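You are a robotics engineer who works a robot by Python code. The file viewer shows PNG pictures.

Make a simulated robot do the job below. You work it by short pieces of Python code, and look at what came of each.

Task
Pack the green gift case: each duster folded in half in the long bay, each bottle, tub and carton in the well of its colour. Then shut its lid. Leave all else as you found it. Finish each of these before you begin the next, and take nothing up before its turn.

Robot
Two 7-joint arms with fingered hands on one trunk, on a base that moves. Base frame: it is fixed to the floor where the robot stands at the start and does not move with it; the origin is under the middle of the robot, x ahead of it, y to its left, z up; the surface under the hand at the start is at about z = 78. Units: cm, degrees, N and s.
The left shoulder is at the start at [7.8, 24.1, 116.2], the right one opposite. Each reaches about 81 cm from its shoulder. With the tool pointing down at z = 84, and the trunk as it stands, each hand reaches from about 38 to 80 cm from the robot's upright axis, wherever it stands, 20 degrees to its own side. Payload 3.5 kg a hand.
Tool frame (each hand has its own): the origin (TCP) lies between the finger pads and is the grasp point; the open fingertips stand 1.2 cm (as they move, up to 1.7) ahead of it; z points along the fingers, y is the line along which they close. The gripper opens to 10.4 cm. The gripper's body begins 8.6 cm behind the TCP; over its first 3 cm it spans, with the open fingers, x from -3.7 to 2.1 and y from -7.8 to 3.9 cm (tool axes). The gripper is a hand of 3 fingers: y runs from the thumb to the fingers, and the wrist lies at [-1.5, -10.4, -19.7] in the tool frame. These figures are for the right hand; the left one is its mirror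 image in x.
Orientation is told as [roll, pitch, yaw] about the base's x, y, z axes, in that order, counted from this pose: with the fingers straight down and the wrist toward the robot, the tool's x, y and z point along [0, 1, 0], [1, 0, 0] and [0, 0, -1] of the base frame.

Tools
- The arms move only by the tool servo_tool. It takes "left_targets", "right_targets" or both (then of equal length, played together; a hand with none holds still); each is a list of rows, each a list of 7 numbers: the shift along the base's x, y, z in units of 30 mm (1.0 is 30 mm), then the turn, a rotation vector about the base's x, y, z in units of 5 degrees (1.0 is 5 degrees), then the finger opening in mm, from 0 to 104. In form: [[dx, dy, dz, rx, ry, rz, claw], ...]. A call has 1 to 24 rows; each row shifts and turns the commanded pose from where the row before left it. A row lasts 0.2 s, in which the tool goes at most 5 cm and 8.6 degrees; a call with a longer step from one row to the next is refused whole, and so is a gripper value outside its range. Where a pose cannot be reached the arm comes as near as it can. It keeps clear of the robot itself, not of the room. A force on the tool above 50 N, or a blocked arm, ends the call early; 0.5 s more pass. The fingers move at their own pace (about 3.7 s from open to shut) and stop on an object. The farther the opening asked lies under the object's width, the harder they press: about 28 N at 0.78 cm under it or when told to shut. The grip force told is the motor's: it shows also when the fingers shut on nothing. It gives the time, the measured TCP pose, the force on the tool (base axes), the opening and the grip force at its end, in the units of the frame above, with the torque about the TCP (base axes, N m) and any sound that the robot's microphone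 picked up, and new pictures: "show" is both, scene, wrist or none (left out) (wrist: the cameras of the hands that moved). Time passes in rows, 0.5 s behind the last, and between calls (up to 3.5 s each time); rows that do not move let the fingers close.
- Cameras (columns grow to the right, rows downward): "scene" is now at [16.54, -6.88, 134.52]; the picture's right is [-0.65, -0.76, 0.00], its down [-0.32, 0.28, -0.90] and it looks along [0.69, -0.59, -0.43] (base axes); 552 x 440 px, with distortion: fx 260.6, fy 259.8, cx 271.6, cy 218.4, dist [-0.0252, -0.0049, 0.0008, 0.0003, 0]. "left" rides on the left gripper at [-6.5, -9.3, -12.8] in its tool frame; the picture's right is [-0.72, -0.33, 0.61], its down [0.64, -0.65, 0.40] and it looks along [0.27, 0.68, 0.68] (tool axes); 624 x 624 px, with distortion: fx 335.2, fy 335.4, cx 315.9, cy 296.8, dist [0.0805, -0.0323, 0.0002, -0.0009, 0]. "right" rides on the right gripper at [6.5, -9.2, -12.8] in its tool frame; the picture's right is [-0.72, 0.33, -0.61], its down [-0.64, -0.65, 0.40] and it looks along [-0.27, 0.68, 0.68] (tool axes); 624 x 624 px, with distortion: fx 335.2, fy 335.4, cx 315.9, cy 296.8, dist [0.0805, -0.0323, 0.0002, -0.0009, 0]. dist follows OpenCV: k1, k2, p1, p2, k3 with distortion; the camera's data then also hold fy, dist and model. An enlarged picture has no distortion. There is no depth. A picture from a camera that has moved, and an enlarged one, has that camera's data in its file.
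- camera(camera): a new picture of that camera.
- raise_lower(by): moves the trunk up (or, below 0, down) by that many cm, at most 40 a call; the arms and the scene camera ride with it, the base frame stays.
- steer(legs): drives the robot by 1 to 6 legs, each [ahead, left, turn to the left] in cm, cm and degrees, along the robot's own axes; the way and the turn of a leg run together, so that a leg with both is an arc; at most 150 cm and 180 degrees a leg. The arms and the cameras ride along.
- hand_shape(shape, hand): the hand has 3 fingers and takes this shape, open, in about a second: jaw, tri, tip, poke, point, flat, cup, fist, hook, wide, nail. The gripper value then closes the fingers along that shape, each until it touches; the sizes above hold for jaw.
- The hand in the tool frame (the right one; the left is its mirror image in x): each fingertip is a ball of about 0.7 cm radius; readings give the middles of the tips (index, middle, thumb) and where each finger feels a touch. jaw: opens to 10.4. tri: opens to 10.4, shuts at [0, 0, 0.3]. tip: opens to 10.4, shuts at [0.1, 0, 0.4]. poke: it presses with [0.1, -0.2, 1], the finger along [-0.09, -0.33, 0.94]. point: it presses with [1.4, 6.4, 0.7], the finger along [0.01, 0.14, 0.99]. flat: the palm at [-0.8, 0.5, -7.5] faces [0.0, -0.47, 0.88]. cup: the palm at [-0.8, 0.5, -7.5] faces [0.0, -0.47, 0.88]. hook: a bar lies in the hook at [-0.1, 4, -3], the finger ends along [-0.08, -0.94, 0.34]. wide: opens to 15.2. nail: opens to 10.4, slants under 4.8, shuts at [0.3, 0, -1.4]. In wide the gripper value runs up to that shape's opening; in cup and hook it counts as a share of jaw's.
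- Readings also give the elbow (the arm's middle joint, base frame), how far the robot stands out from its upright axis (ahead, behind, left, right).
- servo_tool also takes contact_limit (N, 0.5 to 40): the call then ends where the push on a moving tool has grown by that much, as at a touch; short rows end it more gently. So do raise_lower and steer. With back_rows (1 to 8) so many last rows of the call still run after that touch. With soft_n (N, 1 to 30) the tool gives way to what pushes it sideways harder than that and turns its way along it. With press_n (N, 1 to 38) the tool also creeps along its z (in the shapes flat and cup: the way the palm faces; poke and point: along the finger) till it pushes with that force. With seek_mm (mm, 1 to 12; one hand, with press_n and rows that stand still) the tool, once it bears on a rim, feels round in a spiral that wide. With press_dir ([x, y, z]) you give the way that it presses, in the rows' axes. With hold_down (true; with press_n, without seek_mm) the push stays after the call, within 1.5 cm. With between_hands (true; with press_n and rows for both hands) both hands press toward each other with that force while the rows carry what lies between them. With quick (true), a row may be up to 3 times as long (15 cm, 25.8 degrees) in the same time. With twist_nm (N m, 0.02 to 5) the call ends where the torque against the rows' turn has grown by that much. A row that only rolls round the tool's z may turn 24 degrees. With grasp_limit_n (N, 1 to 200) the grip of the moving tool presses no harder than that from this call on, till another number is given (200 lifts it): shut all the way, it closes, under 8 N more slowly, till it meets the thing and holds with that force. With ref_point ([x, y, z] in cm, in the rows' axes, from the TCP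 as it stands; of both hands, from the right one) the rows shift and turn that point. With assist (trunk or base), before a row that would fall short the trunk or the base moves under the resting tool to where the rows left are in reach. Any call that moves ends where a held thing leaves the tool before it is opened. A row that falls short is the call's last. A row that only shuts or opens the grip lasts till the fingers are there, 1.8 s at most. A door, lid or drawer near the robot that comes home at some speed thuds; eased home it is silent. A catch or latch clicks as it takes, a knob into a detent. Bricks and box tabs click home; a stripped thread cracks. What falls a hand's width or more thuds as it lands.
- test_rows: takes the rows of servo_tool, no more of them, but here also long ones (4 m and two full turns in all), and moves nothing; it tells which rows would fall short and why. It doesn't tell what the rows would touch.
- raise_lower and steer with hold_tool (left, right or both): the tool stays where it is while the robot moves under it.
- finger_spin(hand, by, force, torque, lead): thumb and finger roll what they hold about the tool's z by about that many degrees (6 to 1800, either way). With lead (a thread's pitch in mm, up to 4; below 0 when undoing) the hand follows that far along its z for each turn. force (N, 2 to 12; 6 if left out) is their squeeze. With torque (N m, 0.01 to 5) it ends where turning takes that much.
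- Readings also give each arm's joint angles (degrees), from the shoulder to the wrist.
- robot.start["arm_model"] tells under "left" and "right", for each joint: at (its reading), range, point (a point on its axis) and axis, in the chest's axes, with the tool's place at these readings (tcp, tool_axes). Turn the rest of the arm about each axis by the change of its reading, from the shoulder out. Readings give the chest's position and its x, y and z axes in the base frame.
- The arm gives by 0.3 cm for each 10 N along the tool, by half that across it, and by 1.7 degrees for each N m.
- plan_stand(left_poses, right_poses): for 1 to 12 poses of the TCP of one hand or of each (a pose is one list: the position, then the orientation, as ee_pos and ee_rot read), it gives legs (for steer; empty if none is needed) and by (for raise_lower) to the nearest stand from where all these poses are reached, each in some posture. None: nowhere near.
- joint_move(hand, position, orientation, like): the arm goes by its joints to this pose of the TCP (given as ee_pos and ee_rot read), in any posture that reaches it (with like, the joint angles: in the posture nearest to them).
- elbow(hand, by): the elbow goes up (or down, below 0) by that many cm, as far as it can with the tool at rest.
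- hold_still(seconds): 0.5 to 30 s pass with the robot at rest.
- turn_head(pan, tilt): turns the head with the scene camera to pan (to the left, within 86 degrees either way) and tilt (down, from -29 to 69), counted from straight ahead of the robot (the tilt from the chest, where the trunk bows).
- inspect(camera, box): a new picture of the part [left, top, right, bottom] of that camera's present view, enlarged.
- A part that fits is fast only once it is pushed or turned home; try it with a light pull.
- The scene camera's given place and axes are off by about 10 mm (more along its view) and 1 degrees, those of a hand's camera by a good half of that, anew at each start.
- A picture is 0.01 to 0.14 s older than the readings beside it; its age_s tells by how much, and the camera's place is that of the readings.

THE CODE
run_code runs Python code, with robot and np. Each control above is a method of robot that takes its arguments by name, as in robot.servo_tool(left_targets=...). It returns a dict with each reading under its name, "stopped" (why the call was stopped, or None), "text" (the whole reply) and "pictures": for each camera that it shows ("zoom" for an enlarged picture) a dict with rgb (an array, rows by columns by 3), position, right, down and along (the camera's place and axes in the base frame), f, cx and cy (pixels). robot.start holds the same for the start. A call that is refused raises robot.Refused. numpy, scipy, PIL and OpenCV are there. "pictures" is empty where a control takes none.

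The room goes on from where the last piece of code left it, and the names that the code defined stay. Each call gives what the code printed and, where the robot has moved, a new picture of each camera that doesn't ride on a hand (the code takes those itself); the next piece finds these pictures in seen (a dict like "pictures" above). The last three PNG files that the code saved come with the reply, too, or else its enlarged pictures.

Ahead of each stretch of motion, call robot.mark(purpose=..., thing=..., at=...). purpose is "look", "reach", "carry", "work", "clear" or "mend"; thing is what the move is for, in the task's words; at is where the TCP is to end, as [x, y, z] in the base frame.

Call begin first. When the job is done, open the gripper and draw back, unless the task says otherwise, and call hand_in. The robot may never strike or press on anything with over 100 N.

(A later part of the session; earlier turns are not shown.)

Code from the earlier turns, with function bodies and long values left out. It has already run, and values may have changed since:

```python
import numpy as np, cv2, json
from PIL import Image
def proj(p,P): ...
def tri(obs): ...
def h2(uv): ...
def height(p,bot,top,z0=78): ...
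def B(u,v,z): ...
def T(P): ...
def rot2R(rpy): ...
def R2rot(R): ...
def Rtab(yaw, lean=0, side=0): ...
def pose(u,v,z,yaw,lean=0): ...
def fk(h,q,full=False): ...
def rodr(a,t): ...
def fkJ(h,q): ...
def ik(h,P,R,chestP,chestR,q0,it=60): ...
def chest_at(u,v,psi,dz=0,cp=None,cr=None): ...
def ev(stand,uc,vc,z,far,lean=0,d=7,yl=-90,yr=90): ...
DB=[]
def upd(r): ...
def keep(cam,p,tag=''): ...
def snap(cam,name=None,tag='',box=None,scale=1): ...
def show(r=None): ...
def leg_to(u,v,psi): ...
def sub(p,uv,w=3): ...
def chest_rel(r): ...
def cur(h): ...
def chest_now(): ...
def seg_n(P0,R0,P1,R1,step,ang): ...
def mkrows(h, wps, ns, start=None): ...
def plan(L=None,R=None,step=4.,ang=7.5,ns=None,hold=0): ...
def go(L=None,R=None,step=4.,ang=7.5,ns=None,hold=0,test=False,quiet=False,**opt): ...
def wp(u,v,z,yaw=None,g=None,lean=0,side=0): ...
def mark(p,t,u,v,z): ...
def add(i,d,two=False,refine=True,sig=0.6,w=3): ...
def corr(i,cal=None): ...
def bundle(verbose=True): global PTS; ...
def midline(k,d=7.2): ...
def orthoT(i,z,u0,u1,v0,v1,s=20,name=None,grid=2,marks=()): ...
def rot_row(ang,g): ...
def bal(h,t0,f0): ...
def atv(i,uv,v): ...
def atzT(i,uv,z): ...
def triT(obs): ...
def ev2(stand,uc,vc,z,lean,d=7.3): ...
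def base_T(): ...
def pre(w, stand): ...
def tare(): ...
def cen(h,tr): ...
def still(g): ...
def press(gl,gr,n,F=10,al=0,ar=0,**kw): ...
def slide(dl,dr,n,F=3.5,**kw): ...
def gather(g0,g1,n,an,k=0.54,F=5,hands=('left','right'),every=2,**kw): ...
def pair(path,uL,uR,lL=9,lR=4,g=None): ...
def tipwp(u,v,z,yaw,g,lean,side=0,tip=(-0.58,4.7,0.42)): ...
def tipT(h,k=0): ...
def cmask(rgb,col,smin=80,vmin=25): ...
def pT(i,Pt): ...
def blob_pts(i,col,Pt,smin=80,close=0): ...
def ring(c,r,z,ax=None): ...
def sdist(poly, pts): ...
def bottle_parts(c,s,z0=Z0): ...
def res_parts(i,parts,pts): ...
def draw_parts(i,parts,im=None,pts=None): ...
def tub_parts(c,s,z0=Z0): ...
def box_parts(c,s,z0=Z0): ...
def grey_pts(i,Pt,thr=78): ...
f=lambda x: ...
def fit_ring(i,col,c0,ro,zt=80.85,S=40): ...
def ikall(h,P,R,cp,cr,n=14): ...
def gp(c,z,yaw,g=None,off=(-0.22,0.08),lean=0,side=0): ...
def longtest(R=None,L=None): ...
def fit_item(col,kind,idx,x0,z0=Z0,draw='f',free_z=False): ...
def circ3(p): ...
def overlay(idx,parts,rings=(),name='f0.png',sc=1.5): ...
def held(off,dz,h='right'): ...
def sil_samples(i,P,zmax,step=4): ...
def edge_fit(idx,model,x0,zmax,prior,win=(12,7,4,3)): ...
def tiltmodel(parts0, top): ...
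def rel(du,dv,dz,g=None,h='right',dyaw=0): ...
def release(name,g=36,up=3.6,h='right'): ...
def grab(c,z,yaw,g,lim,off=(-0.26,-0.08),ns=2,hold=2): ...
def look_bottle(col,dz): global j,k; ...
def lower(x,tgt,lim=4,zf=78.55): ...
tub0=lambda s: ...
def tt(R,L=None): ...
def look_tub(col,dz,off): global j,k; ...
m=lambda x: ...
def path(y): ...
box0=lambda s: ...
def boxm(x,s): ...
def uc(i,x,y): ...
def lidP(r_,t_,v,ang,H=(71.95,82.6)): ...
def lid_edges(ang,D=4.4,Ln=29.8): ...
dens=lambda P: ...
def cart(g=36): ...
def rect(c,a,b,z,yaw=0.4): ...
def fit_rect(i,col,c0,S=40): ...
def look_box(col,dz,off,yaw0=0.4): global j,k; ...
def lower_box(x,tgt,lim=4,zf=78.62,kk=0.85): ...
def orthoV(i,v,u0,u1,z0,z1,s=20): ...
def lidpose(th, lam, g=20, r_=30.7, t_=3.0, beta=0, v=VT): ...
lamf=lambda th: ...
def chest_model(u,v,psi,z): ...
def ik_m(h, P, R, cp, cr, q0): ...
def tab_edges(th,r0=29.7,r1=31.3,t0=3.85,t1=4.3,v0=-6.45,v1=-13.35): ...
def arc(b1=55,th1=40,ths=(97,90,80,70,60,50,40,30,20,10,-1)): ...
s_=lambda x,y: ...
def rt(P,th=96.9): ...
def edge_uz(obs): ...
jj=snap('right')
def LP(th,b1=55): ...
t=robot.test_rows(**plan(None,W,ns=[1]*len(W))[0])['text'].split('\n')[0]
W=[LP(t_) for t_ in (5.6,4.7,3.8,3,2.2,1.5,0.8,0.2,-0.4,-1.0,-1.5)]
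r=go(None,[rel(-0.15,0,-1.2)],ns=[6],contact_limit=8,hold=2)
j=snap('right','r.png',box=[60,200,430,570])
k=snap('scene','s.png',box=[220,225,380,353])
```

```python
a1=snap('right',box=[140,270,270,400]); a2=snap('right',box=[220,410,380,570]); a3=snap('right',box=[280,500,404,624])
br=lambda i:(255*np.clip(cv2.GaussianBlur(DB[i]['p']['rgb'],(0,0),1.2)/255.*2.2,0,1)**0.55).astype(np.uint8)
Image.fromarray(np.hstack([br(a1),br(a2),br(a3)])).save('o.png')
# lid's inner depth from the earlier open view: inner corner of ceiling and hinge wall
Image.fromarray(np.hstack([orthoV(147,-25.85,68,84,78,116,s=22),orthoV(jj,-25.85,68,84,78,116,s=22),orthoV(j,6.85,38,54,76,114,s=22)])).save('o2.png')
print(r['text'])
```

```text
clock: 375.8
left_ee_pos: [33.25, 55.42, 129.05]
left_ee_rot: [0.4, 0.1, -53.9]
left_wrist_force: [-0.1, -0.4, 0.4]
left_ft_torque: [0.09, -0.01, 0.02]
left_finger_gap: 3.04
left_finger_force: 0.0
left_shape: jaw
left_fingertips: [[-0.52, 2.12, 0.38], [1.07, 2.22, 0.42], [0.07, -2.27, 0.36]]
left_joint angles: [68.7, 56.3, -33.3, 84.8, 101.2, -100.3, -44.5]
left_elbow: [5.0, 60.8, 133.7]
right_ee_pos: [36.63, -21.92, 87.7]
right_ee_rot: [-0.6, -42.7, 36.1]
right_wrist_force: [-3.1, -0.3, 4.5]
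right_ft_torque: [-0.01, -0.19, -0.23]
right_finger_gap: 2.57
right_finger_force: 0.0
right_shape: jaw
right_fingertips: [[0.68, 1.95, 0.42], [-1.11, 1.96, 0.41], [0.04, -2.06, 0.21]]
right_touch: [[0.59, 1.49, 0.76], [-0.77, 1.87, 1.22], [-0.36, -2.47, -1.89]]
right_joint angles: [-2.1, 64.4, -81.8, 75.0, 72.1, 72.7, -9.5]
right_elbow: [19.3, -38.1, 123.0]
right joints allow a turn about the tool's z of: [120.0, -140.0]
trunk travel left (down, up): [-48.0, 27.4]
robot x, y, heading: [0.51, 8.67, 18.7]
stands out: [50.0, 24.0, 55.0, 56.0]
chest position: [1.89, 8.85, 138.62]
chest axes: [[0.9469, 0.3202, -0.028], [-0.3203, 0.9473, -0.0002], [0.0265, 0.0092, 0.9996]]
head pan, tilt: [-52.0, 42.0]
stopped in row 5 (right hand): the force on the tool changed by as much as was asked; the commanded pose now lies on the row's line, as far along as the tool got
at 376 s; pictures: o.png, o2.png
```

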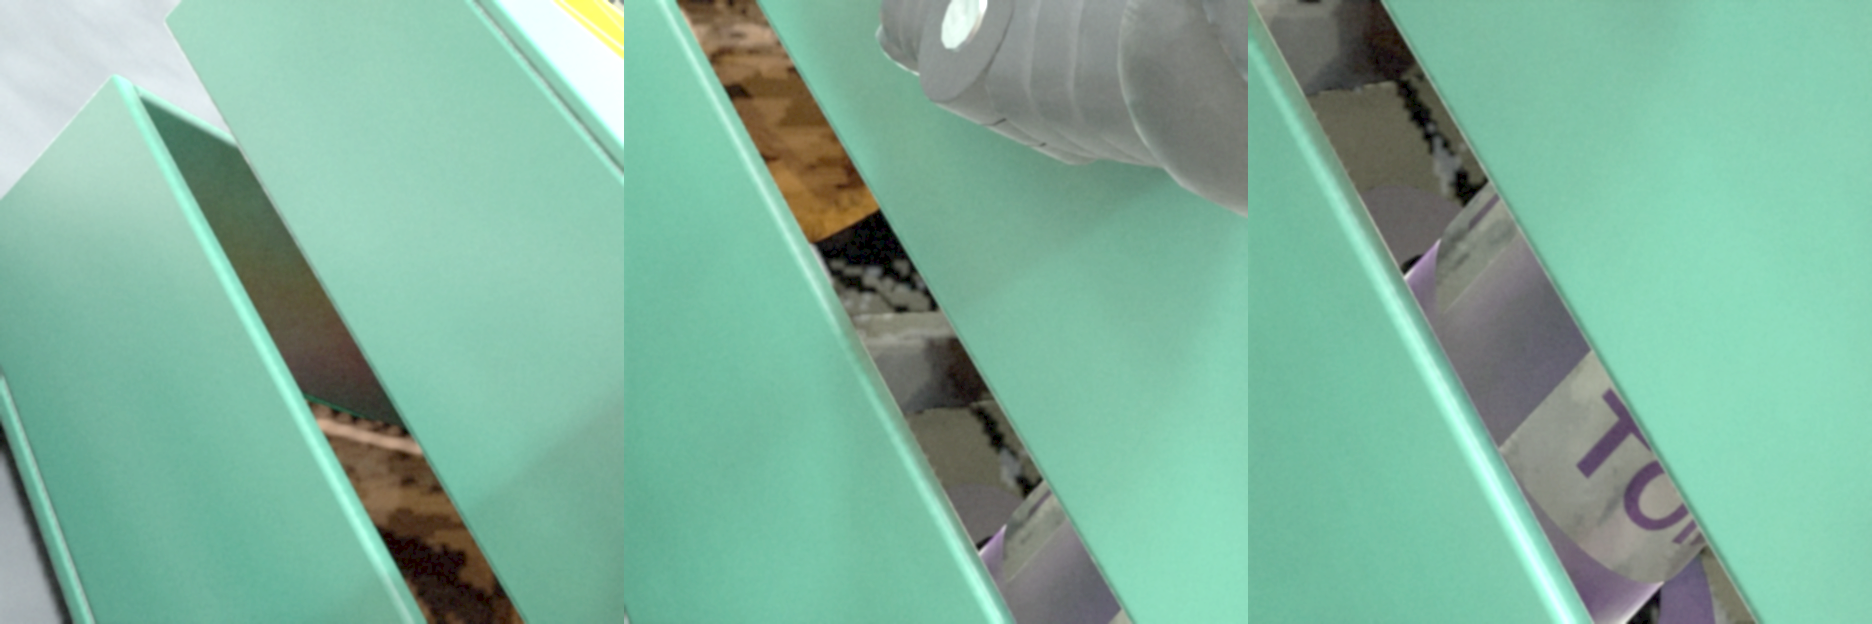

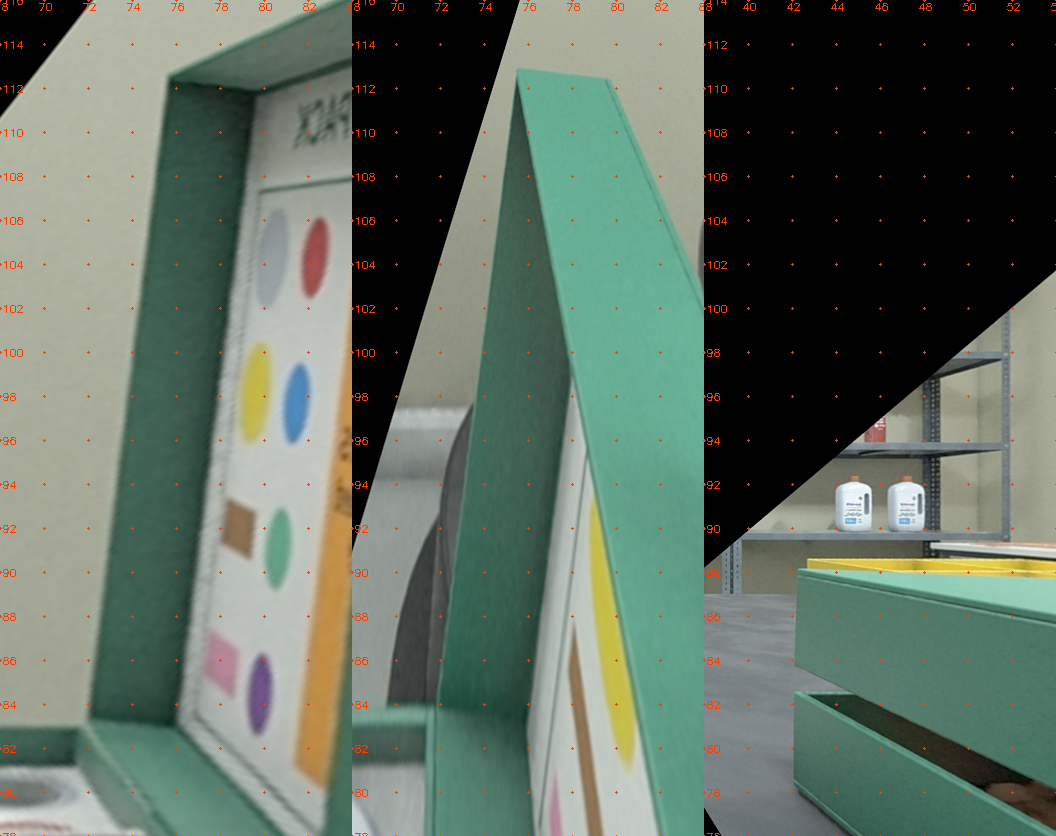

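```python
r=go(None,[rel(-0.05,0,-0.3,32),rel(-0.18,0,-1.9,32)],ns=[2,10],contact_limit=16); print([tipT('right',i) for i in range(3)],r['right_ft_torque'])
j=snap('right','r.png',box=[60,200,430,570])
```

```text
t 378.7 stopped: None | base [-2.3  8.4] 37.7 chest [ -1.2   9.  138.6]
  left [ 13.32  63.25 129.05] rpy [  0.4   0.1 -34.9] F [ 0.  -0.3  0.1] gap 3.04 grip 0.0 q [69, 56, -33, 85, 101, -100, -44]
  right [41.68 -8.8  86.26] rpy [ -0.8 -42.7  55.8] F [-2.9 -1.  15.7] gap 3.35 grip 0.0 q [-2, 61, -82, 70, 70, 73, -7]
  > right_touch: [[0.67, 1.95, 0.85], [-1.12, 2.36, 1.2], -]
  > right joints allow a turn about the tool's z of: [120.0, -140.0]
  > heard: click
[array([42.33, -6.83, 87.52]), array([43.82, -7.66, 87.72]), array([ 40.85, -10.12,  84.5 ])] [-0.12, -0.22, -0.16]
at 379 s; pictures: scene, r.png
```

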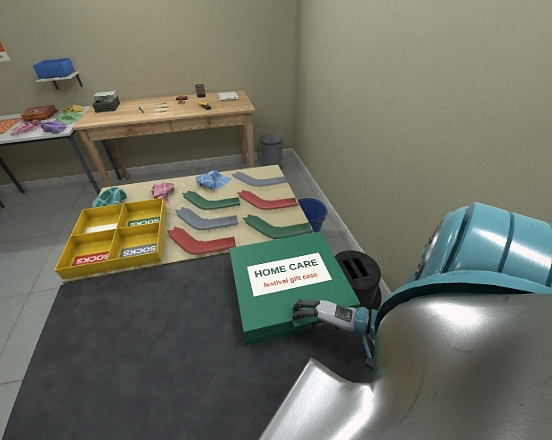

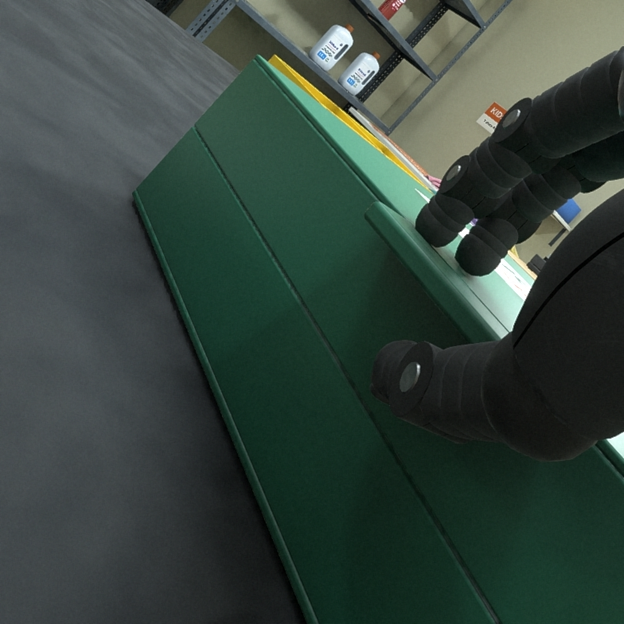

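```python
W=[rel(-0.2,0,0.55,46),rel(-4.5,-2.5,0.9,46),rel(-8,-9,10,60)]
t=tt(W); print(t); assert 'every' in t
P=T(W[-1][0]); mark('clear','lid of the gift case',*P)
r=go(None,W,ns=[2,3,4])
j=snap('right','r.png'); k=snap('scene','s.png',box=[200,215,400,375])
Image.fromarray(np.hstack([orthoT(k,87.0,38,76,-30,10,s=18),orthoV(j,6.85,38,54,76,114,s=18)])).save('o.png')
```

```text
every row is in reach
t 381.0 stopped: None | base [-2.3  8.4] 37.7 chest [ -1.    9.  138.6]
  left [ 13.46  63.24 129.05] rpy [  0.4   0.1 -34.9] F [-0.6 -0.5  0. ] gap 3.04 grip 0.0 q [69, 56, -33, 85, 101, -100, -44]
  right [ 33.68 -17.8   95.61] rpy [ -0.5 -41.5  55.5] F [-0.6  0.3  0.9] gap 5.89 grip 0.1 q [-20, 79, -84, 91, 72, 90, -16]
  > right joints allow a turn about the tool's z of: [140.0, -300.0]
at 381 s; pictures: scene, r.png, s.png, o.png
```

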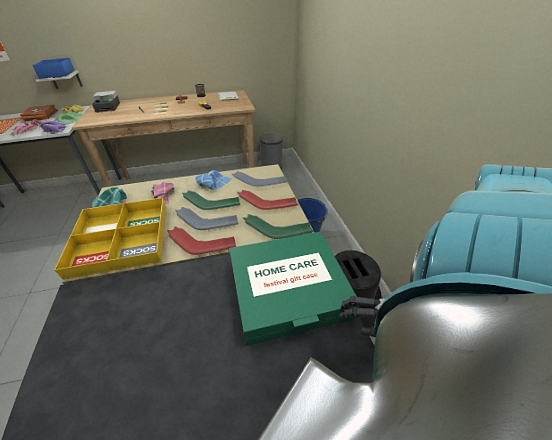

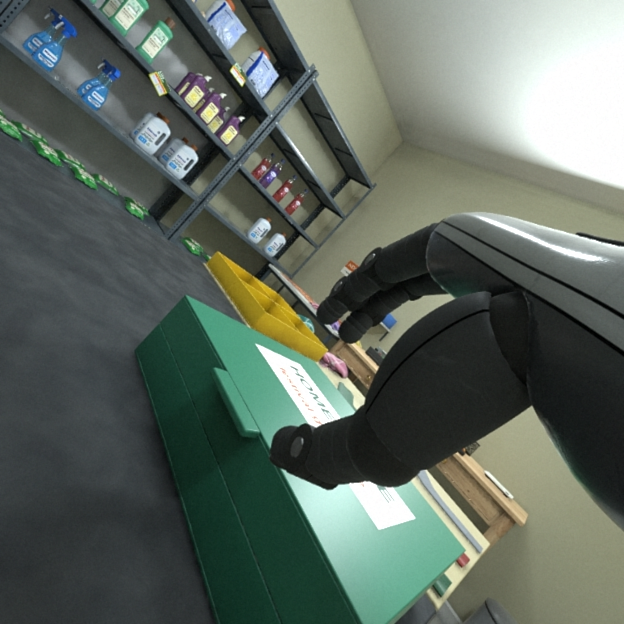

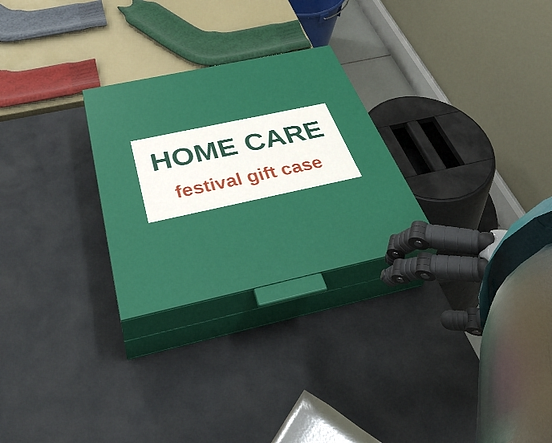

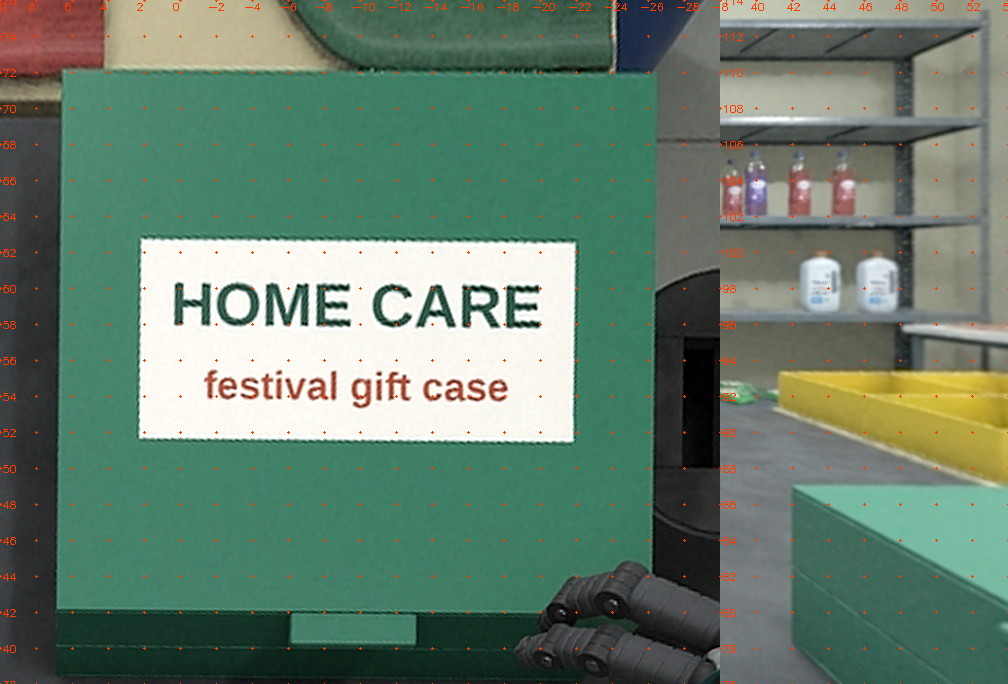

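Request:
hand_in()

```text
Handed in.
```

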